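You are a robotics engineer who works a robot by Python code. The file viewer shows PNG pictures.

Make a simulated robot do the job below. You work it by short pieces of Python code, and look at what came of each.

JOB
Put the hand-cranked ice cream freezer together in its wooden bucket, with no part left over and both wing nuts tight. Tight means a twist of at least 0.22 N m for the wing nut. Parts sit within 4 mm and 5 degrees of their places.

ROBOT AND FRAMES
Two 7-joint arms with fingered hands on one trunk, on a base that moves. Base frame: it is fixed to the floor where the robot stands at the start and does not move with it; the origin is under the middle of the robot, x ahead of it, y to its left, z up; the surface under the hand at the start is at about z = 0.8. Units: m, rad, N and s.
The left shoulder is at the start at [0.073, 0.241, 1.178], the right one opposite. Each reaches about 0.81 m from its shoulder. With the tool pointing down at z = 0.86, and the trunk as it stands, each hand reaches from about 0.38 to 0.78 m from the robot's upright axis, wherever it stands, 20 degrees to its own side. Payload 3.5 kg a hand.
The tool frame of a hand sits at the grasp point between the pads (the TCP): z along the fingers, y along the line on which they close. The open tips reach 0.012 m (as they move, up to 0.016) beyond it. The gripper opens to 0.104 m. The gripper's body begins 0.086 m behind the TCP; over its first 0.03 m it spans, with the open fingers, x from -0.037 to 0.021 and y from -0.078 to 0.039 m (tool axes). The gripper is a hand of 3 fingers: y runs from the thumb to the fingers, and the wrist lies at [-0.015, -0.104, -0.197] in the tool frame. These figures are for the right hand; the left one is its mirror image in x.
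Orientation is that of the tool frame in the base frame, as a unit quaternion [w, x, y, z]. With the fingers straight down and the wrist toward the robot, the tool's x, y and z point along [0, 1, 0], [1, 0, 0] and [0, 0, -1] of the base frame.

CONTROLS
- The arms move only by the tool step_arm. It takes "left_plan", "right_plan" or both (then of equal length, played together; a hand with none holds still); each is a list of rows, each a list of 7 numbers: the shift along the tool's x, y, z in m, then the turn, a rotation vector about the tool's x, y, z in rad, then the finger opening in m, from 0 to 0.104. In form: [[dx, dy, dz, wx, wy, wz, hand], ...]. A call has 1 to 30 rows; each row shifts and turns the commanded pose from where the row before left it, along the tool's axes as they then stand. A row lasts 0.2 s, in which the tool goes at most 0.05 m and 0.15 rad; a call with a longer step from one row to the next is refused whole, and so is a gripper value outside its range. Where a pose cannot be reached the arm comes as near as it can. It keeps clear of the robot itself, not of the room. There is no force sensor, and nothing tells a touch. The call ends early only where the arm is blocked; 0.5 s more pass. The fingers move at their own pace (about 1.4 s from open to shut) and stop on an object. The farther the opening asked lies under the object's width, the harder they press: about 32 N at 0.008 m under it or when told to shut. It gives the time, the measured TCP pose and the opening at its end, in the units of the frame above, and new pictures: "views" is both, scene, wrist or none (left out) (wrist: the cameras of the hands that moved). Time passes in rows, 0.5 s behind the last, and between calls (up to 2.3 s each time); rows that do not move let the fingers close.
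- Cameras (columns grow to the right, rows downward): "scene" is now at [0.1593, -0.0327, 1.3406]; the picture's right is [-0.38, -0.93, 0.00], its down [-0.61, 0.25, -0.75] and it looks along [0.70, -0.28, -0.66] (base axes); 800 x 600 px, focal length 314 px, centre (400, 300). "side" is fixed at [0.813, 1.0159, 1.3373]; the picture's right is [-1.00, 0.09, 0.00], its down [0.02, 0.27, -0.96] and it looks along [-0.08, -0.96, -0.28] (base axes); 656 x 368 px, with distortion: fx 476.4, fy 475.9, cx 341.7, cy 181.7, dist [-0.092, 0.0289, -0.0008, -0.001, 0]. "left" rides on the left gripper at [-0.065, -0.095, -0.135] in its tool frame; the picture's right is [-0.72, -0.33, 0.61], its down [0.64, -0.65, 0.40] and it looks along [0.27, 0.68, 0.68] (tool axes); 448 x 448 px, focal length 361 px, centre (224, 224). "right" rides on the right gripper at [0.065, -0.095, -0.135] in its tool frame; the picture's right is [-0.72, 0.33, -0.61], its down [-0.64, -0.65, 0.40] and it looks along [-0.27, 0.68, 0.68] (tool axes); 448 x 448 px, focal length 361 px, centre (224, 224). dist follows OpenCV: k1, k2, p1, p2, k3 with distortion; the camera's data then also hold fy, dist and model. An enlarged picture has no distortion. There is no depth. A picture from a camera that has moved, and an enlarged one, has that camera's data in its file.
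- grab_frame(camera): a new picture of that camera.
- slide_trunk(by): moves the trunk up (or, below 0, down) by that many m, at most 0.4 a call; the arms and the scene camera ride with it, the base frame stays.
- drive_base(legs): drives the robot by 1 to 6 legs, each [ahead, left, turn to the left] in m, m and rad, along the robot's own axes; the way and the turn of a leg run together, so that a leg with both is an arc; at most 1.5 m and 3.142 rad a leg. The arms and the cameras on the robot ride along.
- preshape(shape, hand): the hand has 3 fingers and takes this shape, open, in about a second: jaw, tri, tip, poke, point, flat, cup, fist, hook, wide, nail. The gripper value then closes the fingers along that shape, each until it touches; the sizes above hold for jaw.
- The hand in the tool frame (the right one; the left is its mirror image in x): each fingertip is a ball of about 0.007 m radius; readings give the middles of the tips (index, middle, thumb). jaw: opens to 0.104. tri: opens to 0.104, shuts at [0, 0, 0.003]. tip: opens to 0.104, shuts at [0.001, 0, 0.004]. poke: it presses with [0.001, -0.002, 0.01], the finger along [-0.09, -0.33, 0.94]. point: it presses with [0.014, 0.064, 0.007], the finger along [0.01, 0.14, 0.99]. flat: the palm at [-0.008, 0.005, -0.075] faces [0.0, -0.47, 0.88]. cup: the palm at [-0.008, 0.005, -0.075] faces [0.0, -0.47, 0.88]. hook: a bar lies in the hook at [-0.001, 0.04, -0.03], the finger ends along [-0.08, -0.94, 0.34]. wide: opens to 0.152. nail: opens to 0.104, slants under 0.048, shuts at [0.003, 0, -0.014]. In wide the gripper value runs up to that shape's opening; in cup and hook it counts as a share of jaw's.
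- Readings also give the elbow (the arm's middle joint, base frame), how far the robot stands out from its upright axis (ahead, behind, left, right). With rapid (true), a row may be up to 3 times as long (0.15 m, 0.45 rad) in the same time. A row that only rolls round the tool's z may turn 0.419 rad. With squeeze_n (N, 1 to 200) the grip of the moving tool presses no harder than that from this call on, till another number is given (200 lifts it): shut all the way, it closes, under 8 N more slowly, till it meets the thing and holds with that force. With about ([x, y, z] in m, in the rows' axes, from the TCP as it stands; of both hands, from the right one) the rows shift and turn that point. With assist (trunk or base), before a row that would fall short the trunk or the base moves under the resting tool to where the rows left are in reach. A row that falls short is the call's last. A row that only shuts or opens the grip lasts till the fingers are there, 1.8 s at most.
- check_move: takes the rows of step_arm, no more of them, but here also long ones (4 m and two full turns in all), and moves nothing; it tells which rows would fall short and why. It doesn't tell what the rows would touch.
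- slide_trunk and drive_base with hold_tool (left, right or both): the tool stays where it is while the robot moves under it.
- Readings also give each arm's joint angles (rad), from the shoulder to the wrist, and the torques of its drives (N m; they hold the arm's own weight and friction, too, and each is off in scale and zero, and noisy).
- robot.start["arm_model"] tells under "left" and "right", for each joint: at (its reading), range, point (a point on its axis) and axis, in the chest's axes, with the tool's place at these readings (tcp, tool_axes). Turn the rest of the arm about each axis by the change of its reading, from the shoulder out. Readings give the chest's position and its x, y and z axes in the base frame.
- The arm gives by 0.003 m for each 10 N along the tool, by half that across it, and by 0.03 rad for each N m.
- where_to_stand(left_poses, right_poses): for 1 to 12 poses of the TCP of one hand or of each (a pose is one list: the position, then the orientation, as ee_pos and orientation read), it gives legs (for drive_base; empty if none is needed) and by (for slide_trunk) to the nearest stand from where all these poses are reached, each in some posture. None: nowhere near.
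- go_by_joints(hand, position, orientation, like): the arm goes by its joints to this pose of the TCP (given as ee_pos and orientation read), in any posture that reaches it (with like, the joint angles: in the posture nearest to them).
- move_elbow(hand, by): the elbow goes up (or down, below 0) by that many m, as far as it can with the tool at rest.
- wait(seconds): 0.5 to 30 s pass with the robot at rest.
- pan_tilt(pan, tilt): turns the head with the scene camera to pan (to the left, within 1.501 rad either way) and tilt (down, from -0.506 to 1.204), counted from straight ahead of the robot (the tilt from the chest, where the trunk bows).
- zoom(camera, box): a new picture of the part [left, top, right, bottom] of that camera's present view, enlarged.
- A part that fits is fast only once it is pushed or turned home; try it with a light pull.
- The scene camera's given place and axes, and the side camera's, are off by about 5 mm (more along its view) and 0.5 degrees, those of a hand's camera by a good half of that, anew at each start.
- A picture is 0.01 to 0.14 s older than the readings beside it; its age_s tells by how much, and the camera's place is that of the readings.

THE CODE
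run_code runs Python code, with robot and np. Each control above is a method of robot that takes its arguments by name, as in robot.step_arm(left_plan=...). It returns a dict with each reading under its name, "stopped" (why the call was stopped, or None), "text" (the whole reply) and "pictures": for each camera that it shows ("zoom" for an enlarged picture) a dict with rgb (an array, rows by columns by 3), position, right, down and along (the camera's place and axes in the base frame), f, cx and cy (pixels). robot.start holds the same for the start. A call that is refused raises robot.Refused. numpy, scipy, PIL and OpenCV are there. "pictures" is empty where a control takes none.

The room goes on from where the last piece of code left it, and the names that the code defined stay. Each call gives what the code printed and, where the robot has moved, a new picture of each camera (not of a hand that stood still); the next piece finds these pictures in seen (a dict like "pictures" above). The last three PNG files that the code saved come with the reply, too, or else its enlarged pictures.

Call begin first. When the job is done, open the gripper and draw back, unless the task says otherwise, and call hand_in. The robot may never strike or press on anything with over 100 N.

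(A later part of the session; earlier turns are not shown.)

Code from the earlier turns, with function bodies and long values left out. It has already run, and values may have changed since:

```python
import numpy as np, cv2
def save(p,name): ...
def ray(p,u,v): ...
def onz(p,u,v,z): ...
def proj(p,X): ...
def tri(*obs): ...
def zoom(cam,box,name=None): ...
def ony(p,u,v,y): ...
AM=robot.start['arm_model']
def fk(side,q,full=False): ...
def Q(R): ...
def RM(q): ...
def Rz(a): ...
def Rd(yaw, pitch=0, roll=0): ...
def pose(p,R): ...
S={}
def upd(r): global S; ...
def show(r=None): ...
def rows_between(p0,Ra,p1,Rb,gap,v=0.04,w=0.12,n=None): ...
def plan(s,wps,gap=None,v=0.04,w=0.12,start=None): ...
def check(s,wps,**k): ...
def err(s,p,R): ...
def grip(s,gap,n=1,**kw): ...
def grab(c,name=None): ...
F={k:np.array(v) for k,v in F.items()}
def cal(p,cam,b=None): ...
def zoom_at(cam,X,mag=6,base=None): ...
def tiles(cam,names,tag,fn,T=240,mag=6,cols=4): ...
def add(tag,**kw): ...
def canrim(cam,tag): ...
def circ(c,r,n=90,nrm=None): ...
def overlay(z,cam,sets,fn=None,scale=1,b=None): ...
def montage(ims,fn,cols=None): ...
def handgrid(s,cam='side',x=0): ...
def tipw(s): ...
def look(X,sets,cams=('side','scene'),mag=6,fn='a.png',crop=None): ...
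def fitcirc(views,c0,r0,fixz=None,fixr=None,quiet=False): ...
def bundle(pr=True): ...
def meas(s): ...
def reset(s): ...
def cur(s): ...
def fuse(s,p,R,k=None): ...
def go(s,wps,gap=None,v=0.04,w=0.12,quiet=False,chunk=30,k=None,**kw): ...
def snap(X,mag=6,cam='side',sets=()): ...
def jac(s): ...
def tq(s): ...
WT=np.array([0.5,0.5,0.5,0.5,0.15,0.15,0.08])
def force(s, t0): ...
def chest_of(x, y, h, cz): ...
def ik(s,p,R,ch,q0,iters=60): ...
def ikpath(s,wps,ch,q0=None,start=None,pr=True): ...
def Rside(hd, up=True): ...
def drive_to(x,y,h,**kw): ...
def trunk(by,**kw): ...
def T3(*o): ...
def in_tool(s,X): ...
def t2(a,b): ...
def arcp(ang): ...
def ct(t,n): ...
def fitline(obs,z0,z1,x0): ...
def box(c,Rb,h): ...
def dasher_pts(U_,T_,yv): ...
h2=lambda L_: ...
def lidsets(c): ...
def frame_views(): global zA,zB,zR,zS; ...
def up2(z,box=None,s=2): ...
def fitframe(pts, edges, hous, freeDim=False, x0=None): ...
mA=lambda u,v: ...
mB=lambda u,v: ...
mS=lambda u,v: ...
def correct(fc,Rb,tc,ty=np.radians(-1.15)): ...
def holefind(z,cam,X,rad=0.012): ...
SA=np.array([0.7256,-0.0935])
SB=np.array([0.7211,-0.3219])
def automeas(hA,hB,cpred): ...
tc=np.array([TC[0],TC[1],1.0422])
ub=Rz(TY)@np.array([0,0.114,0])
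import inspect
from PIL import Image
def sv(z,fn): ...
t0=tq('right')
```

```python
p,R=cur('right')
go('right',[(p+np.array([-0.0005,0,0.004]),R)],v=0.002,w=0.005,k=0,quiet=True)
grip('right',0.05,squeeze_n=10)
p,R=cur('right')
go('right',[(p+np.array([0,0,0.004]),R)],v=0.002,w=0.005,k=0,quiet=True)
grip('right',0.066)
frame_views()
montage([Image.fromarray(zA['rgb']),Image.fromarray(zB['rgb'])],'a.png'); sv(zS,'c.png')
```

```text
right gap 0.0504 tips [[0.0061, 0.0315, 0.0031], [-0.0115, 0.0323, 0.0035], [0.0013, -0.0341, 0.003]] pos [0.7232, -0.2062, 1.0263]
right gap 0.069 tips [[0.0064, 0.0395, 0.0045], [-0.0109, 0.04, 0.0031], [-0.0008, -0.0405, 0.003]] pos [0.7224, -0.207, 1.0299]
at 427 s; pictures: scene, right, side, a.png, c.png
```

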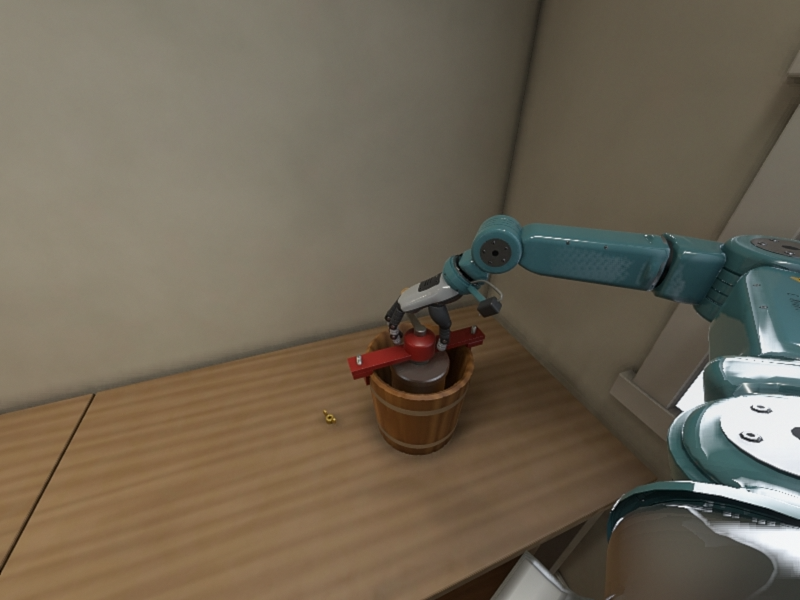

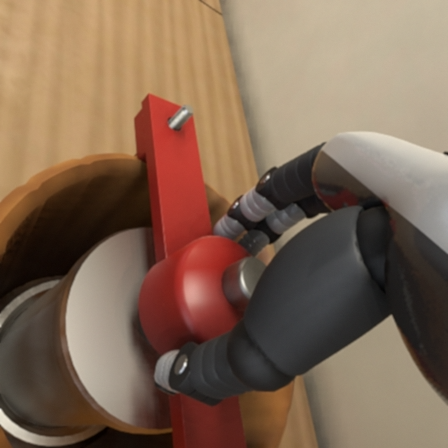

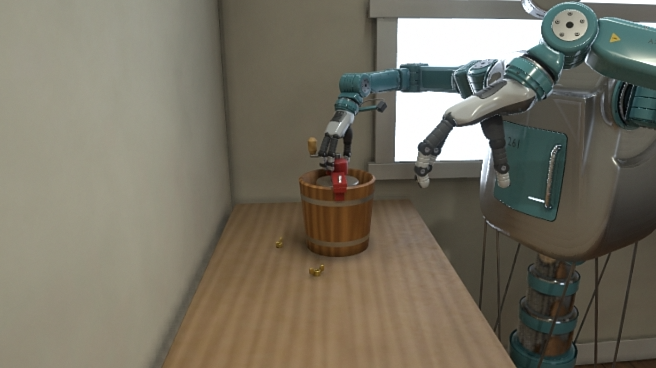

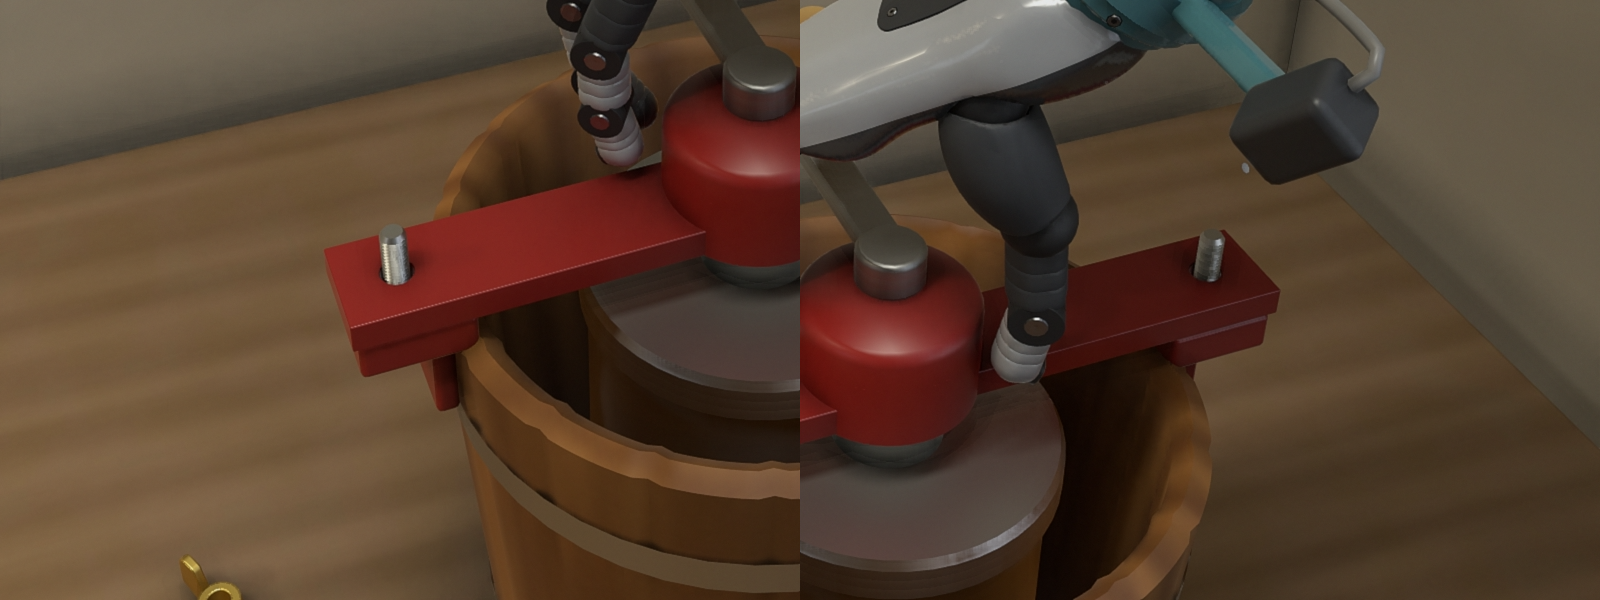

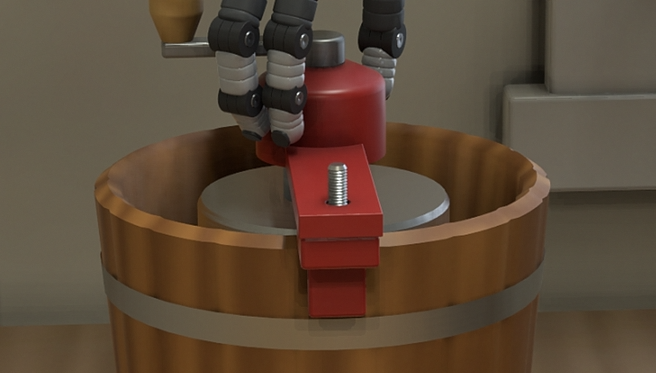

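```python
p,R=cur('right')
print(check('right',[(p+np.array([0,0,0.11]),R)]))
go('right',[(p+np.array([0,0,0.05]),R)],v=0.012,quiet=True)
go('right',[(p+np.array([0,0,0.11]),R)],v=0.02)
N1=np.array([0.7877,-0.0282,0.8113]); N2=np.array([0.8844,-0.2017,0.8124])
z1=zoom_at('scene',[0.723,-0.207,1.03],mag=3.5); z2=zoom_at('side',[0.74,-0.2,1.03],mag=5)
montage([Image.fromarray(z1['rgb']),Image.fromarray(z2['rgb'])],'a.png')
```

```text
every row is in reach
right fingertips at the last pose, as now bent (base frame): [[0.743, -0.171, 1.135], [0.756, -0.182, 1.136], [0.698, -0.239, 1.137]]
{'stopped': None, 'text': 'every row is in reach\nright fingertips at the last pose, as now bent (base frame): [[0.743, -0.171, 1.135], [0.756, -0.182, 1.136], [0.698, -0.239, 1.137]]', 'every row is in reach': '', 'right fingertips at the last pose, as now bent (base frame)': [[0.743, -0.171, 1.135], [0.756, -0.182, 1.136], [0.698, -0.239, 1.137]], 'pictures': {}}
right at [ 0.7242 -0.2062  1.1402] meas-cmd mm [-2.6 -1.2 -1.9] deg [-0.1 -0.1 -0.1] gap 0.0693 elb [0.4711, -0.4741, 1.241] q [1.388, 1.45, -0.948, 1.984, 1.698, -1.25, -0.072]
at 430 s; pictures: scene, right, side, a.png
```

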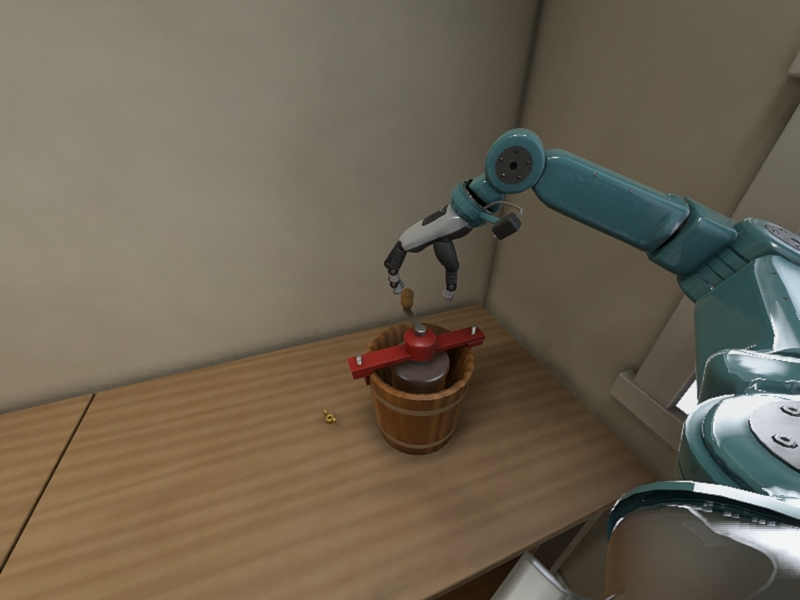

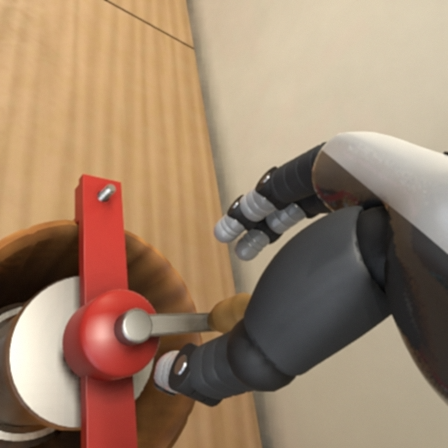

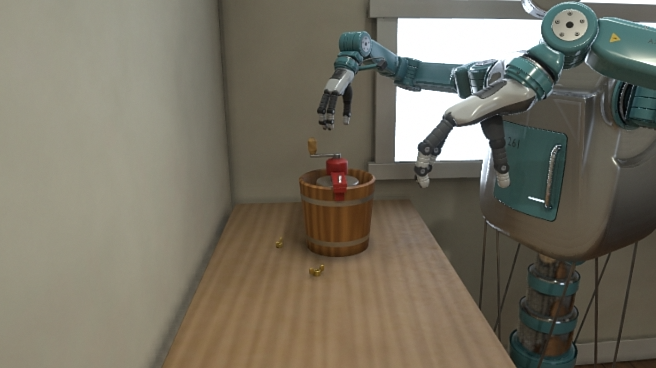

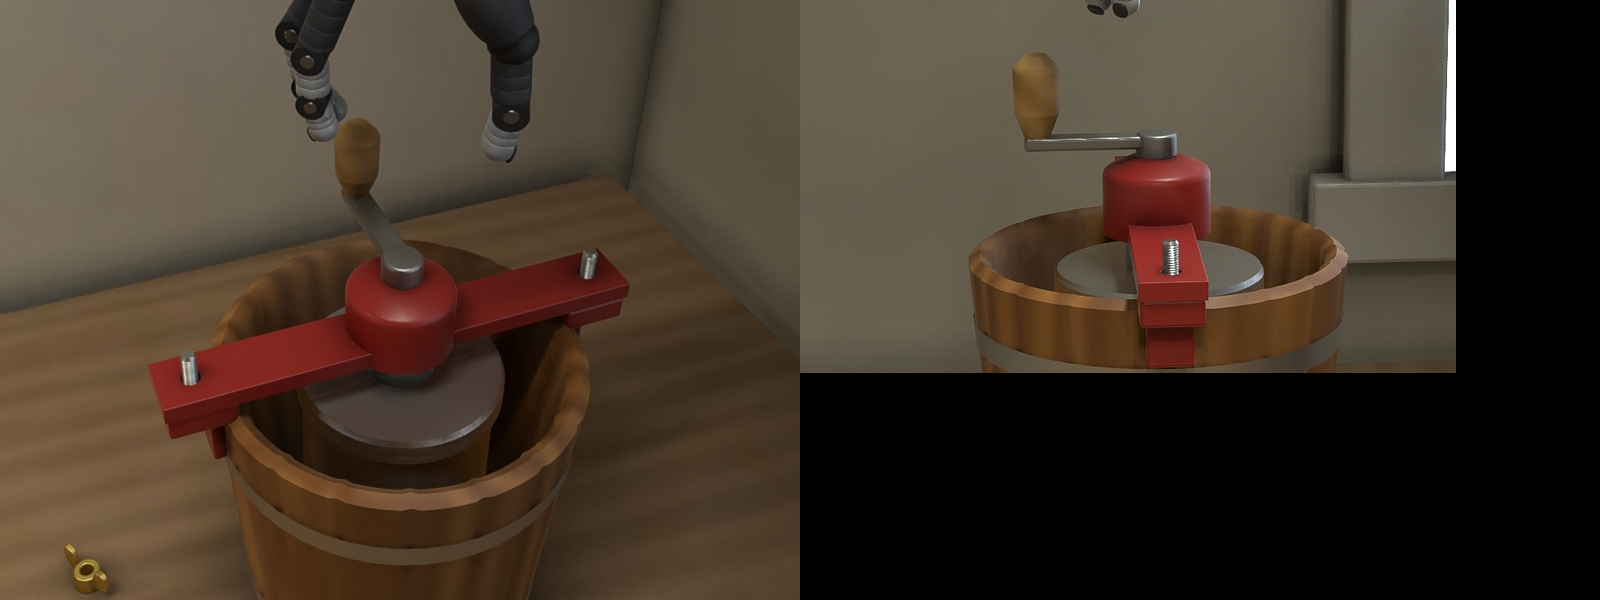

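```python
F['N1']=N1; F['N2']=N2
def big(cam,X,half,scale,mag=6):
    z=zoom_at(cam,X,mag=mag)
    u,v=proj(cal(z,cam),X); l=int(round(u-half)); t=int(round(v-half))
    im=Image.fromarray(z['rgb'].astype(np.uint8)).crop((l,t,l+2*half,t+2*half)).resize((2*half*scale,2*half*scale),Image.BICUBIC)
    q=dict(z); q['rgb']=np.array(im); q['f']=z['f']*scale; q['cx']=(z['cx']-l)*scale; q['cy']=(z['cy']-t)*scale; q['cam']=cam
    if 'fy' in q and q['fy'] is not None: q['fy']=q['fy']*scale
    return q
b1=big('scene',N1,65,4); b2=big('side',N1,65,4); b3=big('side',N2,65,4)
montage([Image.fromarray(b['rgb']) for b in (b1,b2,b3)],'a.png')
print({k:v for k,v in b2.items() if k!='rgb'})
print(AM['right']['range'],AM['left']['range'])
```

```text
{'position': array([0.813 , 1.0159, 1.3373]), 'right': array([-0.9963,  0.0857,  0.    ]), 'down': array([ 0.0236,  0.2745, -0.9613]), 'along': array([-0.0824, -0.9578, -0.2755]), 'f': 11280.4, 'cx': 849.2, 'cy': -1844.4, 'age_s': 0.108, 'cam': 'side'}
[[-1.15192, 2.96706], [-0.40143, 2.56563], [-2.56563, 2.56563], [0.03491, 2.51327], [-2.86234, 2.86234], [-2.00713, 2.00713], [-3.00197, 3.00197]] [[-1.15192, 2.96706], [-0.40143, 2.56563], [-2.56563, 2.56563], [0.03491, 2.51327], [-2.86234, 2.86234], [-2.00713, 2.00713], [-3.00197, 3.00197]]
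at 430 s; pictures: a.png
```

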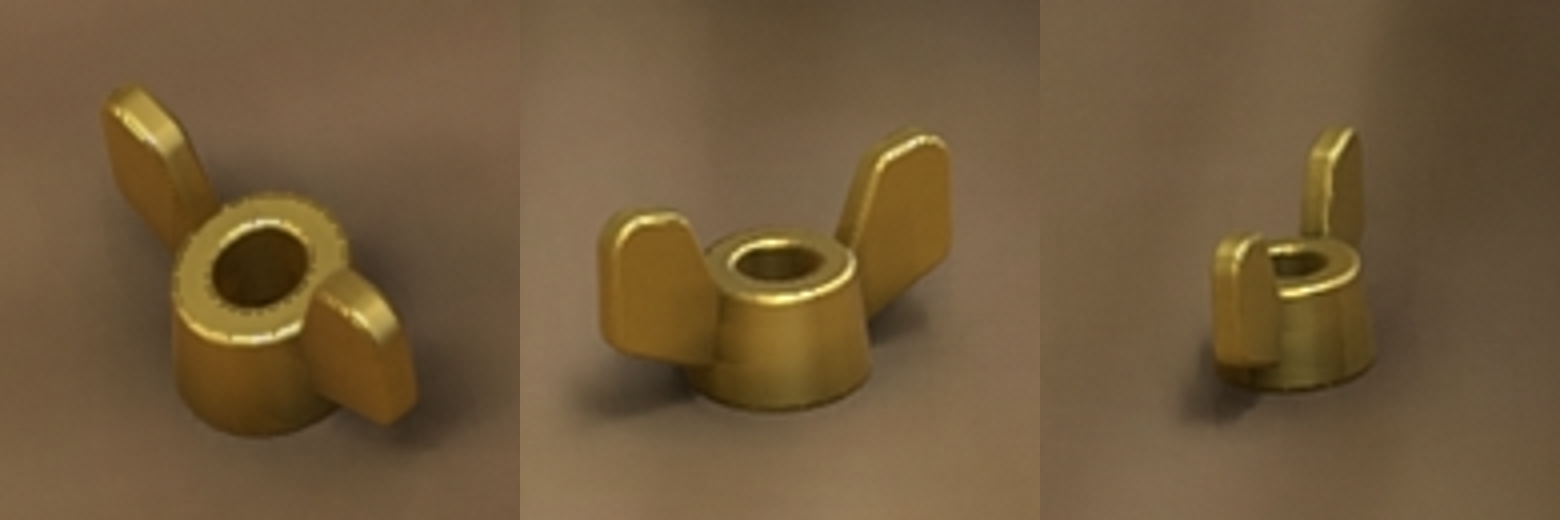

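```python
c1,c2,c3=cal(b1,'scene'),cal(b2,'side'),cal(b3,'side')
h=tri((c1,261,266),(c2,257,262)); wa=tri((c1,125,92),(c2,102,213)); wb=tri((c1,380,318),(c2,408,133))
print(h,wa,wb); d=wa[0]-wb[0]; print(np.degrees(np.arctan2(d[1],d[0])),np.linalg.norm(d))
def nut_model(c,hd,ax=None):
    # c = centre of hub bottom; hd heading of wings (deg)
    Rn=Rz(np.radians(hd)) if np.isscalar(hd) else hd
    P=[circ([0,0,0],0.0088,40),circ([0,0,0.0115],0.0074,40),circ([0,0,0.0115],0.004,24)]
    prof=np.array([[0.0085,0.003],[0.021,0.0085],[0.021,0.020],[0.019,0.022],[0.014,0.022],[0.0075,0.0115]])
    W=[]
    for sg in(1,-1):
        for t in(-0.0018,0.0018):
            for a,b in zip(prof[:-1],prof[1:]):
                for s_ in np.linspace(0,1,7): 
                    q=a+(b-a)*s_; W.append([sg*q[0],t,q[1]])
    return [np.vstack(P)@Rn.T+c,np.array(W)@Rn.T+c]
hd1=np.degrees(np.arctan2(d[1],d[0]))
m=nut_model(h[0]-[0,0,0.0115],hd1)
ims=[overlay(b1,'scene',m),overlay(b2,'side',m)]
# N2
h2=onz(c3,256,262,h[0][2]); w1=onz(c3,200,240,wa[0][2]); w2=onz(c3,298,131,wa[0][2]); print(h2,w1,w2)
d=w1-w2; hd2=np.degrees(np.arctan2(d[1],d[0])); print(hd2,np.linalg.norm(d))
ims.append(overlay(b3,'side',nut_model(h2-[0,0,0.0115],hd2)))
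montage(ims,'a.png')
```

```text
(array([ 0.7879, -0.0282,  0.8107]), [0.0003, 0.0003]) (array([ 0.8035, -0.02  ,  0.8209]), [0.0005, 0.0005]) (array([ 0.7718, -0.0369,  0.82  ]), [0.0005, 0.0005])
28.137448917613842 0.0358556013760196
[ 0.885  -0.2046  0.8107] [ 0.8902 -0.1879  0.8209] [ 0.8803 -0.2187  0.8209]
72.14512865177171 0.03231049230822679
at 430 s; pictures: a.png
```

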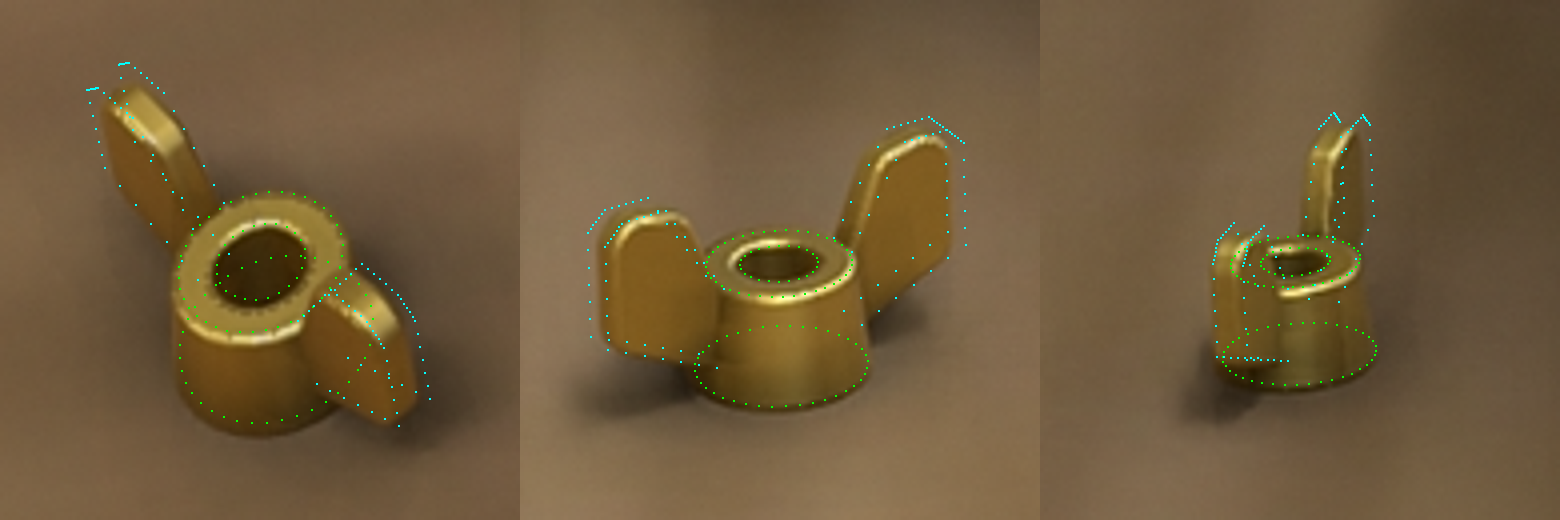

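```python
print(S['text'] if 'text' in S else S.keys())
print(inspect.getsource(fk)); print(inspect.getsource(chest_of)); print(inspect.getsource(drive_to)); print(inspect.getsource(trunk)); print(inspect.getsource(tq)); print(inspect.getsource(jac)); print(WT)
for s in ('left',):
    T,Rq,pts,axs=fk(s,np.array(S[s+'_joint angles']),True)
    print(np.round((pts-T)@Rq,4)); print(np.round(axs@Rq,3)); print(np.linalg.norm(pts[3]-pts[1]),np.linalg.norm(pts[5]-pts[3]))
    print(np.round(pts,3))
```

```text
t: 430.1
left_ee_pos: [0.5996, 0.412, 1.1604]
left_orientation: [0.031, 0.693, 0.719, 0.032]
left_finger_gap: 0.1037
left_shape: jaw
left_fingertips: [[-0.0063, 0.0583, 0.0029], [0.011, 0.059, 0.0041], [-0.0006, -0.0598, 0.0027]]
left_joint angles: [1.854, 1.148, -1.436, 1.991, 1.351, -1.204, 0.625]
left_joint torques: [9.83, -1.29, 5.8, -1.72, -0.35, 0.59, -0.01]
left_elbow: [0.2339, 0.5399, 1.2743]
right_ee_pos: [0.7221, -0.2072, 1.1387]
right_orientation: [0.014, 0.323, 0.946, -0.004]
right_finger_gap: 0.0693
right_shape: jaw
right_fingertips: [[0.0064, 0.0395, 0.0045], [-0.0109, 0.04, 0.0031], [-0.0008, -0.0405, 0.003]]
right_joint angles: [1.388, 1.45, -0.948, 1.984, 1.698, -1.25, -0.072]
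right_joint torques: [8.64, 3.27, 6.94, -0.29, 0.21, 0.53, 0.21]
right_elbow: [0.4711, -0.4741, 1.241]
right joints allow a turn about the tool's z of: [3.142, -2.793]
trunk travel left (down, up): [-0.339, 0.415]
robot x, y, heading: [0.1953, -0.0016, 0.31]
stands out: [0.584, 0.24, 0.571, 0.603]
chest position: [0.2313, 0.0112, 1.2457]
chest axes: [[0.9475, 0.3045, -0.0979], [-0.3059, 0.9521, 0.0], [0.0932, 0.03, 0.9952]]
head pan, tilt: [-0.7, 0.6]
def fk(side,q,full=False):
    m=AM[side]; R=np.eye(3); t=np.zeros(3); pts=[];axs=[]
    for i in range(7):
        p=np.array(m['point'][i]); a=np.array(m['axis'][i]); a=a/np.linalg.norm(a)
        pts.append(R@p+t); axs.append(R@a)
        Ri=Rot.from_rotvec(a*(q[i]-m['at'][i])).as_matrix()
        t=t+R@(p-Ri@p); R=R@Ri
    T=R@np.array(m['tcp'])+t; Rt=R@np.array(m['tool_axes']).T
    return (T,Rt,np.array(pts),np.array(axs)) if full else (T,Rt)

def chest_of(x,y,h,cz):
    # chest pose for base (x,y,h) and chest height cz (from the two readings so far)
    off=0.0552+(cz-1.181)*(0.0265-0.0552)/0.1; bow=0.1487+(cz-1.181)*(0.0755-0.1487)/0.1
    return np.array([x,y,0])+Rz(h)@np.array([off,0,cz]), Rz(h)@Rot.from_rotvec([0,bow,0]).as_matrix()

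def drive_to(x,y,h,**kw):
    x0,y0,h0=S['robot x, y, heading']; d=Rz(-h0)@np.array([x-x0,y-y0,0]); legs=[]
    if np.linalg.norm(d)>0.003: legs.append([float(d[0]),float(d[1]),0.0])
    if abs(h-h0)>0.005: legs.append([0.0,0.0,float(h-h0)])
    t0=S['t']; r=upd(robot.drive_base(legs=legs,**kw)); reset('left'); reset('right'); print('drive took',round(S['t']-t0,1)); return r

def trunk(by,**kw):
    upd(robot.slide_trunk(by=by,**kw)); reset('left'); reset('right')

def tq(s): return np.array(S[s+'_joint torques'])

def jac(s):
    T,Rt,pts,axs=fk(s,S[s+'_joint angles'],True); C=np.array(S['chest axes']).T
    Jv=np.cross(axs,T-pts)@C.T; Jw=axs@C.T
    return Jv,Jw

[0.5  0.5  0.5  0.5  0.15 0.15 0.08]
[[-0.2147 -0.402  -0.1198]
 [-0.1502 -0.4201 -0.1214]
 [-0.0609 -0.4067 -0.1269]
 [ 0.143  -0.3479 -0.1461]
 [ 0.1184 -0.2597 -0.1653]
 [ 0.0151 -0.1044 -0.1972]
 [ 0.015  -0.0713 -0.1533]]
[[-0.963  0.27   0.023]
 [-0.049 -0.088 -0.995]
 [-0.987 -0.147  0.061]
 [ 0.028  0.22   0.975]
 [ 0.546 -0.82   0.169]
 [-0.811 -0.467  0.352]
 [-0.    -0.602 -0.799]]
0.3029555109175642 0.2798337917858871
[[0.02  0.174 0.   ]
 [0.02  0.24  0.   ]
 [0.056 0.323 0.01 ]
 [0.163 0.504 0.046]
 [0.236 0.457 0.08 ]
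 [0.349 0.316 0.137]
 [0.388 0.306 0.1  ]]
at 430 s; pictures: none, as the robot has not moved
```

```python
BC=np.array([0.7233,-0.2077])
def seg_d(P,a,b):
    a=np.array(a);b=np.array(b); t=np.clip((P-a)@(b-a)/((b-a)@(b-a)),0,1); return np.linalg.norm(P-(a+t[:,None]*(b-a)),axis=1)
def obst(P):
    P=np.atleast_2d(P); r=np.linalg.norm(P[:,:2]-BC,axis=1); zz=np.clip(P[:,2],0.8,0.99); rb=0.090+(zz-0.8)/0.19*0.020
    d={'bucket':np.hypot(np.maximum(r-rb,0),np.maximum(P[:,2]-0.99,0))}
    q=np.abs(P-np.array([BC[0],BC[1],0.99]))-np.array([0.02,0.133,0.024]); d['bar']=np.linalg.norm(np.maximum(q,0),axis=1)
    d['housing']=seg_d(P,[*BC,1.0],[*BC,1.04])-0.028
    d['crank']=np.minimum(seg_d(P,[*BC,1.06],[0.79,-0.209,1.06])-0.008,seg_d(P,[0.785,-0.209,1.06],[0.785,-0.209,1.095])-0.012)
    d['wallR']=P[:,1]+0.605; d['wallB']=1.07-P[:,0]
    return d
def body(s,q,ch,gap=0.035):
    c,C=ch; T,Rq,pts,axs=fk(s,q,True); m=1 if s=='right' else -1
    H=[([-0.003,gap/2+0.017,-0.025],0.02),([-0.003,gap/2+0.018,-0.05],0.021),([-0.003,0.025,-0.08],0.027),([0,-gap/2-0.014,-0.025],0.012),([0,-gap/2-0.025,-0.05],0.014),([0,-0.05,-0.08],0.022),([-0.008,-0.02,-0.11],0.035),([-0.012,-0.05,-0.135],0.035),([-0.015,-0.075,-0.158],0.036),([-0.015,-0.104,-0.197],0.045),([0.068,-0.102,-0.142],0.027),([0.03,-0.09,-0.15],0.015)]
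    P=[C@(T+Rq@(np.array(h)*[m,1,1]))+c for h,_ in H]; r=[x for _,x in H]; nm=['fing','fing','knuck','thumb','thumb','thumb','palm','palm','flange','wrist','cam','cam']
    for t in np.linspace(0,1,7): P.append(C@(pts[5]+t*(pts[3]-pts[5]))+c); r.append(0.04+0.015*t); nm.append('fore')
    for t in np.linspace(0.2,1,5): P.append(C@(pts[3]+t*(pts[1]-pts[3]))+c); r.append(0.06); nm.append('upper')
    return np.array(P),np.array(r),nm
def clear(s,q,ch,gap=0.035,skip=()):
    P,r,nm=body(s,q,ch,gap); d=obst(P); out=[]
    for k,v in d.items():
        for i in range(len(r)):
            if (k,nm[i]) in skip: continue
            out.append((round(float(v[i]-r[i]),3),k,nm[i]))
    return sorted(out)[:2]
def solve(s,p,R,ch,seeds=None):
    best=None
    for q0 in seeds or [[1.3,1.2,-1.1,1.8,1.4,-1.0,0.3],[1.0,0.6,-1.0,1.2,1.0,-0.6,0.0],[1.5,1.4,-1.4,1.2,1.5,-0.8,0.8],[1.2,0.8,-1.2,1.0,0.3,-1.0,1.0]]:
        q,e,el=ik(s,p,R,ch,q0,iters=120)
        if best is None or e<best[1]-1e-4: best=(q,e,el)
    return best
N1b=np.array([0.7879,-0.0282,0.799]); N2b=np.array([0.885,-0.203,0.799])
for st in [(0.2,0,-0.1,1.245),(0.21,-0.1,-0.2,1.22),(0.21,-0.15,-0.3,1.2),(0.22,-0.15,-0.45,1.19),(0.22,-0.1,-0.55,1.19)]:
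    ch=chest_of(*st); print(st,'Rshoulder',np.round(ch[0]+ch[1]@np.array([0.02,-0.24,0]),3))
    for nm,p,R in [('N1a',N1b+[0,0,0.013],Rd(-62)),('N2b',N2b+[0,0,0.016],Rd(-107.5)),('N2b p15',N2b+[0,0,0.016],Rd(-107.5,15)),('N2 -70',N2b+[0,0,0.016],Rd(-70)),('A 40',[*SA,1.04],Rd(40)),('A -110',[*SA,1.04],Rd(-110)),('B 10',[*SB,1.04],Rd(10)),('B -50',[*SB,1.04],Rd(-50)),('B -130',[*SB,1.04],Rd(-130))]:
        q,e,el=solve('left',p,R,ch); print('   ',nm,round(e,4),np.round(q,2),np.round(el,2),clear('left',q,ch))
```

```text
(0.2, 0, -0.1, 1.245) Rshoulder [ 0.232 -0.244  1.243]
    N1a 0.0001 [ 1.14  0.2  -1.37  0.86  1.4  -0.7  -0.47] [0.55 0.24 1.1 ] [(0.051, 'bucket', 'knuck'), (0.054, 'bucket', 'fing')]
    N2b 0.1725 [ 1.19 -0.23 -1.17  0.38  1.56 -1.01 -1.44] [0.53 0.11 1.12] [(-0.035, 'bar', 'palm'), (-0.035, 'bucket', 'palm')]
    N2b p15 0.1753 [ 1.23 -0.32 -1.06  0.03  1.89 -1.06 -1.82] [0.52 0.09 1.14] [(-0.035, 'bucket', 'palm'), (-0.032, 'bar', 'palm')]
    N2 -70 0.1329 [ 1.19 -0.23 -1.43  0.39  1.61 -0.63 -0.74] [0.53 0.11 1.11] [(-0.036, 'bar', 'flange'), (-0.035, 'bucket', 'palm')]
    A 40 0.0001 [ 1.53 -0.2  -1.39  1.12  0.75 -1.98  1.92] [0.56 0.12 1.21] [(0.032, 'bar', 'fing'), (0.039, 'bar', 'thumb')]
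    A -110 0.0 [ 1.51  0.06 -1.22  0.9   1.79 -1.39 -1.05] [0.58 0.2  1.2 ] [(0.031, 'bar', 'fing'), (0.037, 'housing', 'fing')]
    B 10 0.1038 [ 1.53 -0.4  -1.37  0.93  0.65 -1.53  1.59] [0.53 0.06 1.21] [(-0.01, 'crank', 'fing'), (-0.006, 'housing', 'fing')]
    B -50 0.0415 [ 1.7  -0.4  -1.71  0.73  1.39 -0.85  0.51] [0.53 0.06 1.25] [(0.024, 'housing', 'thumb'), (0.031, 'bar', 'fing')]
    B -130 0.108 [ 1.65 -0.4  -1.57  0.47  2.17 -1.19 -1.38] [0.53 0.06 1.24] [(0.013, 'housing', 'thumb'), (0.022, 'housing', 'thumb')]
(0.21, -0.1, -0.2, 1.22) Rshoulder [ 0.225 -0.348  1.218]
    N1a 0.0001 [ 1.09  0.72 -1.33  1.39  1.36 -0.71 -0.33] [0.56 0.26 1.09] [(0.051, 'bucket', 'knuck'), (0.054, 'bucket', 'fing')]
    N2b 0.0904 [ 1.34 -0.15 -1.25  0.03  1.88 -1.18 -1.72] [ 0.58 -0.    1.13] [(-0.035, 'bucket', 'palm'), (-0.027, 'bucket', 'knuck')]
    N2b p15 0.0961 [ 1.22  0.08 -1.1   0.42  1.93 -1.15 -1.68] [0.59 0.07 1.09] [(-0.031, 'bucket', 'palm'), (-0.027, 'bucket', 'knuck')]
    N2 -70 0.0402 [ 1.3  -0.15 -1.18  0.09  1.7  -0.81 -1.1 ] [ 0.58 -0.    1.12] [(-0.027, 'bucket', 'cam'), (-0.016, 'bar', 'cam')]
    A 40 0.0 [ 1.74  0.32 -1.57  1.75  1.12 -2.01  2.21] [0.62 0.13 1.23] [(0.032, 'bar', 'fing'), (0.039, 'bar', 'thumb')]
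    A -110 0.0 [ 1.47  0.58 -1.15  1.45  1.85 -1.43 -0.89] [0.61 0.21 1.17] [(0.031, 'bar', 'fing'), (0.037, 'housing', 'fing')]
    B 10 0.0001 [ 1.59 -0.33 -1.33  1.    0.68 -1.77  1.54] [ 0.57 -0.05  1.2 ] [(0.032, 'bar', 'fing'), (0.041, 'bar', 'thumb')]
    B -50 0.0001 [ 1.56  0.   -1.31  1.31  1.   -1.25  0.61] [0.61 0.04 1.18] [(0.031, 'bar', 'fing'), (0.039, 'bar', 'thumb')]
    B -130 0.0235 [ 1.71 -0.4  -1.18  0.1   1.84 -1.58 -1.54] [ 0.55 -0.07  1.23] [(0.03, 'bar', 'fing'), (0.033, 'housing', 'thumb')]
(0.21, -0.15, -0.3, 1.2) Rshoulder [ 0.206 -0.4    1.197]
    N1a 0.0 [ 1.03  1.04 -1.26  1.6   1.45 -0.68 -0.36] [0.56 0.25 1.09] [(0.051, 'bucket', 'knuck'), (0.054, 'bucket', 'fing')]
    N2b 0.0447 [ 1.33  0.2  -1.21  0.4   1.83 -1.23 -1.58] [0.63 0.01 1.1 ] [(-0.015, 'bucket', 'knuck'), (-0.007, 'bucket', 'palm')]
    N2b p15 0.0564 [ 1.34  0.1  -1.21  0.03  2.16 -1.36 -1.91] [ 0.62 -0.02  1.1 ] [(-0.02, 'bucket', 'knuck'), (-0.014, 'bucket', 'fing')]
    N2 -70 0.0001 [ 1.27  0.27 -1.19  0.61  1.6  -0.87 -0.84] [0.63 0.03 1.08] [(-0.027, 'bucket', 'cam'), (0.004, 'bar', 'fore')]
    A 40 0.0001 [ 1.88  0.63 -1.63  2.02  1.24 -2.    2.28] [0.64 0.13 1.24] [(0.032, 'bar', 'fing'), (0.039, 'bar', 'thumb')]
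    A -110 0.0001 [ 1.39  0.88 -0.98  1.66  1.89 -1.5  -0.85] [0.61 0.2  1.15] [(0.031, 'bar', 'fing'), (0.037, 'housing', 'fing')]
    B 10 0.0 [ 1.59  0.01 -1.29  1.46  0.75 -1.97  1.67] [ 0.63 -0.05  1.17] [(0.032, 'bar', 'fing'), (0.041, 'bar', 'thumb')]
    B -50 0.0 [ 1.56  0.32 -1.26  1.67  1.03 -1.36  0.72] [0.65 0.04 1.16] [(0.031, 'bar', 'fing'), (0.039, 'bar', 'thumb')]
    B -130 0.0001 [ 1.62  0.09 -1.18  0.87  1.86 -1.56 -1.17] [ 0.64 -0.03  1.18] [(0.032, 'bar', 'fing'), (0.039, 'bar', 'thumb')]
(0.22, -0.15, -0.45, 1.19) Rshoulder [ 0.181 -0.398  1.187]
    N1a 0.0 [ 0.94  1.34 -1.27  1.8   1.44 -0.53 -0.24] [0.58 0.26 1.13] [(0.051, 'bucket', 'knuck'), (0.054, 'bucket', 'fing')]
    N2b 0.0028 [ 1.36  0.27 -1.13  0.2   1.84 -1.32 -1.69] [ 0.67 -0.04  1.1 ] [(0.008, 'bar', 'fore'), (0.02, 'bar', 'fore')]
    N2b p15 0.0168 [ 1.33  0.27 -0.99  0.04  1.99 -1.42 -1.91] [ 0.67 -0.03  1.09] [(0.004, 'bar', 'fore'), (0.017, 'bar', 'fore')]
    N2 -70 0.0 [ 1.19  0.67 -1.22  1.12  1.51 -0.81 -0.51] [0.66 0.09 1.07] [(-0.027, 'bucket', 'cam'), (0.007, 'bucket', 'cam')]
    A 40 0.0 [ 2.03  0.84 -1.74  2.21  1.37 -2.01  2.42] [0.67 0.13 1.25] [(0.032, 'bar', 'fing'), (0.039, 'bar', 'thumb')]
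    A -110 0.0 [ 1.6   1.23 -1.27  1.87  2.07 -1.33 -0.84] [0.62 0.23 1.18] [(0.031, 'bar', 'fing'), (0.037, 'housing', 'fing')]
    B 10 0.0 [ 1.75  0.24 -1.45  1.69  1.01 -1.97  1.91] [ 0.68 -0.05  1.2 ] [(0.032, 'bar', 'fing'), (0.041, 'bar', 'thumb')]
    B -50 0.0 [ 1.56  0.53 -1.21  1.89  1.03 -1.45  0.85] [0.69 0.03 1.16] [(0.031, 'bar', 'fing'), (0.039, 'bar', 'thumb')]
    B -130 0.0 [ 1.57  0.4  -1.14  1.26  1.86 -1.52 -0.95] [ 0.69 -0.01  1.16] [(0.032, 'bar', 'fing'), (0.039, 'bar', 'thumb')]
(0.22, -0.1, -0.55, 1.19) Rshoulder [ 0.156 -0.342  1.187]
    N1a 0.0001 [ 0.65  1.35 -0.98  1.88  1.23 -0.56 -0.  ] [0.61 0.28 1.12] [(0.051, 'bucket', 'knuck'), (0.054, 'bucket', 'fing')]
    N2b 0.0002 [ 1.31  0.41 -1.13  0.44  1.83 -1.25 -1.52] [0.69 0.01 1.09] [(0.019, 'bar', 'fore'), (0.03, 'bar', 'fore')]
    N2b p15 0.0067 [ 1.28  0.37 -1.    0.2   2.04 -1.34 -1.81] [0.68 0.   1.08] [(0.018, 'bar', 'fore'), (0.029, 'bar', 'fore')]
    N2 -70 0.0001 [ 1.18  0.72 -1.23  1.17  1.44 -0.78 -0.38] [0.68 0.11 1.07] [(-0.027, 'bucket', 'cam'), (0.007, 'bucket', 'cam')]
    A 40 0.0 [ 2.08  0.81 -1.81  2.19  1.44 -2.    2.53] [0.7  0.12 1.26] [(0.032, 'bar', 'fing'), (0.039, 'bar', 'thumb')]
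    A -110 0.0 [ 1.38  1.24 -1.    1.93  1.97 -1.35 -0.7 ] [0.65 0.24 1.16] [(0.031, 'bar', 'fing'), (0.037, 'housing', 'fing')]
    B 10 0.0 [ 1.77  0.23 -1.48  1.59  1.03 -1.97  1.94] [ 0.68 -0.06  1.21] [(0.032, 'bar', 'fing'), (0.041, 'bar', 'thumb')]
    B -50 0.0 [ 1.56  0.52 -1.22  1.84  1.   -1.48  0.9 ] [0.71 0.03 1.16] [(0.031, 'bar', 'fing'), (0.039, 'bar', 'thumb')]
    B -130 0.0 [ 1.58  0.41 -1.14  1.22  1.84 -1.49 -0.91] [ 0.7  -0.    1.16] [(0.032, 'bar', 'fing'), (0.039, 'bar', 'thumb')]
at 430 s; pictures: none, as the robot has not moved
```

```python
def chnow(): return np.array(S['chest position']),np.array(S['chest axes']).T
for q in [[0.35,0.15,0,2.35,0,0,0],[0.5,0.2,-0.2,2.3,1.0,0,0],[0.6,0.2,-0.15,2.3,1.5,0,0],[0.6,0.2,-0.15,2.3,1.5,0.4,0],[0.6,0.2,-0.15,2.3,1.5,-0.4,0],[0.7,0.25,0.1,2.25,1.0,-0.5,0]]:
    for ch in (chnow(),chest_of(0.22,-0.1,-0.55,1.19)):
        T,Rq,pts,axs=fk('right',np.array(q),True); c,C=ch
        P,r,nm=body('right',np.array(q),ch,0.07)
        print(q,'tcp',np.round(C@T+c,3),'wr',np.round(C@pts[5]+c,3),'el',np.round(C@pts[3]+c,3),'z',np.round((C@Rq)[:,2],2),'miny',round((P[:,1]-r).min(),3),'minz',round((P[:,2]-r).min(),3))
```

```text
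[0.35, 0.15, 0, 2.35, 0, 0, 0] tcp [ 0.714 -0.07   1.352] wr [ 0.587 -0.147  1.184] el [ 0.435 -0.223  0.962] z [0.88 0.3  0.37] miny -0.281 minz 0.907
[0.35, 0.15, 0, 2.35, 0, 0, 0] tcp [ 0.521 -0.549  1.277] wr [ 0.374 -0.499  1.116] el [ 0.209 -0.428  0.901] z [ 0.81 -0.48  0.33] miny -0.564 minz 0.846
[0.5, 0.2, -0.2, 2.3, 1.0, 0, 0] tcp [0.652 0.02  1.385] wr [ 0.59  -0.102  1.208] el [ 0.476 -0.22   0.982] z [0.34 0.85 0.41] miny -0.278 minz 0.927
[0.5, 0.2, -0.2, 2.3, 1.0, 0, 0] tcp [ 0.55  -0.444  1.312] wr [ 0.411 -0.473  1.139] el [ 0.239 -0.457  0.919] z [0.88 0.29 0.39] miny -0.518 minz 0.864
[0.6, 0.2, -0.15, 2.3, 1.5, 0, 0] tcp [ 0.629 -0.01   1.436] wr [ 0.597 -0.113  1.24 ] el [ 0.5   -0.213  0.998] z [0.04 0.82 0.56] miny -0.273 minz 0.943
[0.6, 0.2, -0.15, 2.3, 1.5, 0, 0] tcp [ 0.515 -0.447  1.364] wr [ 0.408 -0.486  1.171] el [ 0.26  -0.472  0.934] z [0.67 0.49 0.55] miny -0.531 minz 0.879
[0.6, 0.2, -0.15, 2.3, 1.5, 0.4, 0] tcp [ 0.652 -0.093  1.456] wr [ 0.597 -0.113  1.24 ] el [ 0.5   -0.213  0.998] z [0.18 0.55 0.82] miny -0.273 minz 0.943
[0.6, 0.2, -0.15, 2.3, 1.5, 0.4, 0] tcp [ 0.468 -0.519  1.384] wr [ 0.408 -0.486  1.171] el [ 0.26  -0.472  0.934] z [0.56 0.2  0.8 ] miny -0.593 minz 0.879
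[0.6, 0.2, -0.15, 2.3, 1.5, -0.4, 0] tcp [0.599 0.057 1.385] wr [ 0.597 -0.113  1.24 ] el [ 0.5   -0.213  0.998] z [-0.1   0.97  0.22] miny -0.273 minz 0.943
[0.6, 0.2, -0.15, 2.3, 1.5, -0.4, 0] tcp [ 0.544 -0.38   1.314] wr [ 0.408 -0.486  1.171] el [ 0.26  -0.472  0.934] z [0.68 0.71 0.21] miny -0.531 minz 0.879
[0.7, 0.25, 0.1, 2.25, 1.0, -0.5, 0] tcp [ 0.715 -0.028  1.414] wr [ 0.623 -0.181  1.278] el [ 0.527 -0.228  1.02 ] z [0.51 0.84 0.16] miny -0.285 minz 0.965
[0.7, 0.25, 0.1, 2.25, 1.0, -0.5, 0] tcp [ 0.556 -0.524  1.338] wr [ 0.375 -0.55   1.209] el [ 0.268 -0.502  0.955] z [0.98 0.16 0.12] miny -0.595 minz 0.9
at 430 s; pictures: none, as the robot has not moved
```

```python
qt=np.array([0.1,0.25,-0.25,2.35,1.0,0,0])
for ch in (chnow(),chest_of(0.22,-0.1,-0.55,1.19)):
    T,Rq,pts,axs=fk('right',qt,True); c,C=ch
    P,r,nm=body('right',qt,ch,0.07)
    print('tcp',np.round(C@T+c,3),'wr',np.round(C@pts[5]+c,3),'el',np.round(C@pts[3]+c,3),'miny',round((P[:,1]-r).min(),3),'minz',round((P[:,2]-r).min(),3))
c,C=chnow(); T,Rq=fk('right',qt); pt=C@T+c; Rt=C@Rq
p,R=cur('right')
wp=[(np.array([0.66,-0.17,1.2]),Rd(53,15)),(np.array([0.63,-0.12,1.26]),Rd(53,55))]
q,_=ikpath('right',wp,chnow())
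for t in np.linspace(0,1,6):
    qq=q+(qt-q)*t; print(round(t,1),np.round(C@fk('right',qq)[0]+c,3),clear('right',qq,chnow(),0.07))
```

```text
tcp [0.649 0.039 1.234] wr [ 0.543 -0.112  1.107] el [ 0.372 -0.267  0.95 ] miny -0.322 minz 0.895
tcp [ 0.557 -0.426  1.16 ] wr [ 0.37  -0.441  1.04 ] el [ 0.134 -0.409  0.892] miny -0.492 minz 0.837
right [ 0.66 -0.17  1.2 ] err 0.0 0.0 q [ 1.43  1.67 -0.87  2.27  1.85 -1.    0.06] elb [ 0.413 -0.501  1.264] min y -0.501
right [ 0.63 -0.12  1.26] err 0.0182 0.0182 q [ 1.72  1.93 -1.38  2.51  2.19 -0.14 -0.42] elb [ 0.336 -0.514  1.245] min y -0.514
0.0 [ 0.643 -0.127  1.263] [(0.036, 'wallR', 'fore'), (0.071, 'wallR', 'fore')]
0.2 [ 0.625 -0.034  1.234] [(0.057, 'wallR', 'fore'), (0.101, 'wallR', 'fore')]
0.4 [0.587 0.044 1.225] [(0.103, 'wallR', 'fore'), (0.145, 'wallR', 'upper')]
0.6 [0.563 0.088 1.245] [(0.124, 'bucket', 'fore'), (0.127, 'bucket', 'fore')]
0.8 [0.586 0.087 1.264] [(0.085, 'bucket', 'fore'), (0.088, 'bucket', 'fore')]
1.0 [0.649 0.039 1.234] [(0.1, 'bucket', 'fore'), (0.101, 'bucket', 'fore')]
at 430 s; pictures: none, as the robot has not moved
```

```python
go('right',[(np.array([0.68,-0.15,1.21]),Rd(53,15))],gap=0.069)
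r=upd(robot.go_by_joints(hand='right',position=[float(x) for x in pt],orientation=Q(Rt),like=[float(x) for x in qt])); reset('right')
print(r['stopped'],S['right_joint angles'],S['right_elbow'],S['right_ee_pos'],S['stands out'])
```

```text
right at [ 0.6797 -0.1499  1.2098] meas-cmd mm [-1.3  0.7 -1.2] deg [ 0.1 -0.1 -0.1] gap 0.072 elb [0.4504, -0.4877, 1.2546] q [1.442, 1.532, -0.84, 2.213, 1.766, -1.068, 0.136]
Traceback (most recent call last):
  File "code112", line 2, in <module>
    r=upd(robot.go_by_joints(hand='right',position=[float(x) for x in pt],orientation=Q(Rt),like=[float(x) for x in qt])); reset('right')
          ~~~~~~~~~~~~~~~~~~^^^^^^^^^^^^^^^^^^^^^^^^^^^^^^^^^^^^^^^^^^^^^^^^^^^^^^^^^^^^^^^^^^^^^^^^^^^^^^^^^^^^^^^^^^^^
Refused: it found no way there; nothing moved
at 431 s; pictures: scene, right, side
```

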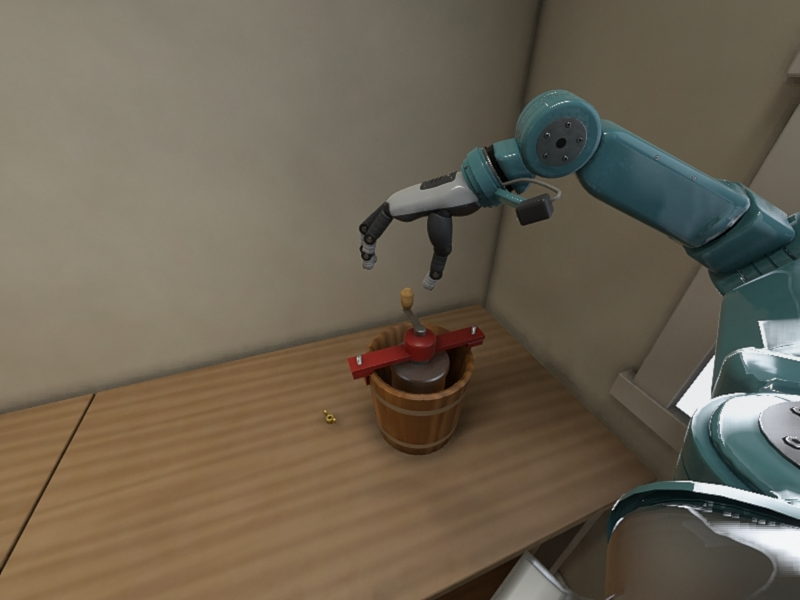

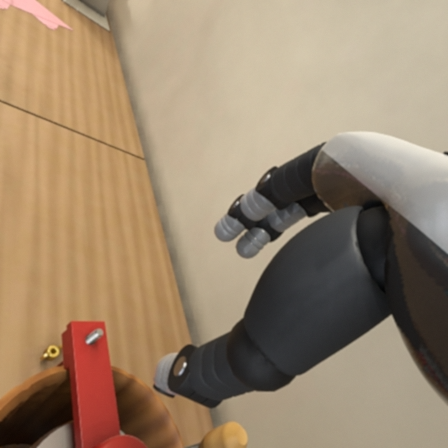

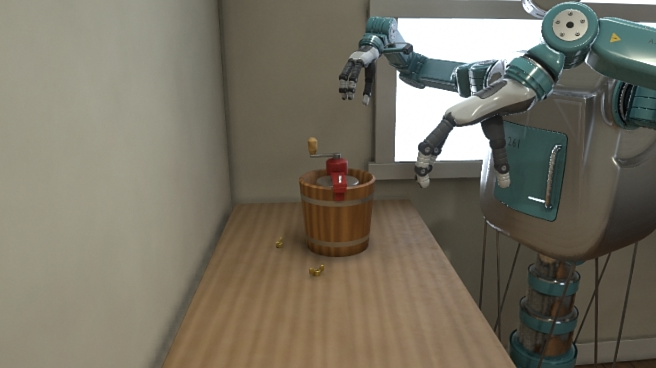

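```python
def byq(s,qt):
    c,C=chnow(); T,Rq=fk(s,np.array(qt)); 
    r=upd(robot.go_by_joints(hand=s,position=[float(x) for x in C@T+c],orientation=Q(C@Rq),like=[float(x) for x in qt])); reset(s)
    print(r['stopped'],S[s+'_joint angles'],'elb',S[s+'_elbow'],'tcp',S[s+'_ee_pos'],S['stands out'])
q=np.array(S['right_joint angles'])
for qt in [[0.3,0.35,-0.25,2.25,1.0,0,0],[0.5,0.4,-0.35,2.2,1.1,0,0],[0.8,0.6,-0.5,2.15,1.3,-0.2,0]]:
    qt=np.array(qt)
    print(qt,[clear('right',q+(qt-q)*t,chnow(),0.07)[0] for t in np.linspace(0,1,5)], clear('right',qt,chest_of(0.22,-0.1,-0.55,1.19),0.07))
    try: byq('right',qt); break
    except robot.Refused as e: print(e)
```

```text
[ 0.3   0.35 -0.25  2.25  1.    0.    0.  ] [(0.063, 'wallR', 'fore'), (0.107, 'wallR', 'fore'), (0.141, 'bucket', 'fore'), (0.077, 'bucket', 'fore'), (0.072, 'bucket', 'fore')] [(0.081, 'wallR', 'wrist'), (0.086, 'wallR', 'fore')]
it found no way there; nothing moved
[ 0.5   0.4  -0.35  2.2   1.1   0.    0.  ] [(0.063, 'wallR', 'fore'), (0.106, 'wallR', 'fore'), (0.152, 'housing', 'fore'), (0.079, 'bucket', 'fore'), (0.058, 'bucket', 'fore')] [(0.05, 'wallR', 'fore'), (0.055, 'wallR', 'fore')]
it found no way there; nothing moved
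[ 0.8   0.6  -0.5   2.15  1.3  -0.2   0.  ] [(0.063, 'wallR', 'fore'), (0.098, 'wallR', 'fore'), (0.141, 'wallR', 'fore'), (0.119, 'bucket', 'fore'), (0.062, 'bucket', 'fore')] [(-0.021, 'wallR', 'fore'), (-0.007, 'wallR', 'fore')]
it found no way there; nothing moved
at 431 s; pictures: scene, side
```

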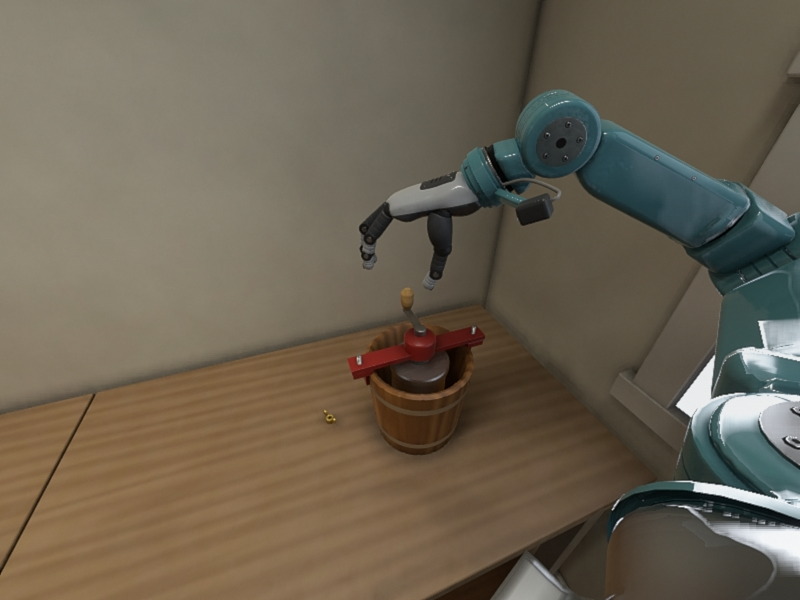

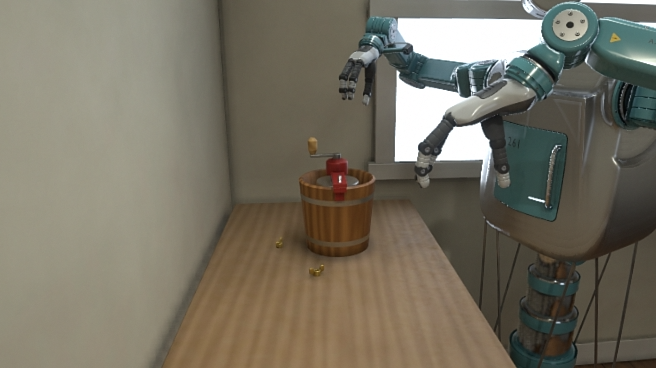

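```python
qt=np.array([0.3,0.35,-0.25,2.25,1.0,0,0]); q=np.array(S['right_joint angles']); c,C=chnow()
wps=[]
for t in (0.25,0.5):
    T,Rq,pts,_=fk('right',q+(qt-q)*t,True); wps.append((C@T+c,C@Rq)); print(np.round(wps[-1][0],3),np.round(C@pts[3]+c,3))
_=check('right',wps)
go('right',wps)
r=upd(robot.move_elbow(hand='right',by=-0.15)); reset('right'); print(r['stopped'],S['right_joint angles'],S['right_elbow'],clear('right',S['right_joint angles'],chnow(),0.07))
```

```text
[ 0.686 -0.03   1.203] [ 0.516 -0.443  1.206]
[0.666 0.058 1.22 ] [ 0.539 -0.389  1.125]
every row is in reach
right fingertips at the last pose, as now bent (base frame): [[0.669, 0.086, 1.249], [0.685, 0.082, 1.25], [0.658, 0.035, 1.185]]
right at [0.6656 0.0573 1.22  ] meas-cmd mm [ 0.  -1.1  1.3] deg [ 0.  -0.1  0.3] gap 0.072 elb [0.5382, -0.419, 1.1927] q [1.22, 1.127, -0.998, 2.222, 1.422, -0.26, 0.148]
None [0.681, 0.555, -0.166, 2.222, 1.323, -0.963, -0.087] [0.5286, -0.3115, 1.0407] [(0.067, 'bucket', 'fore'), (0.07, 'bucket', 'fore')]
at 435 s; pictures: scene, right, side
```

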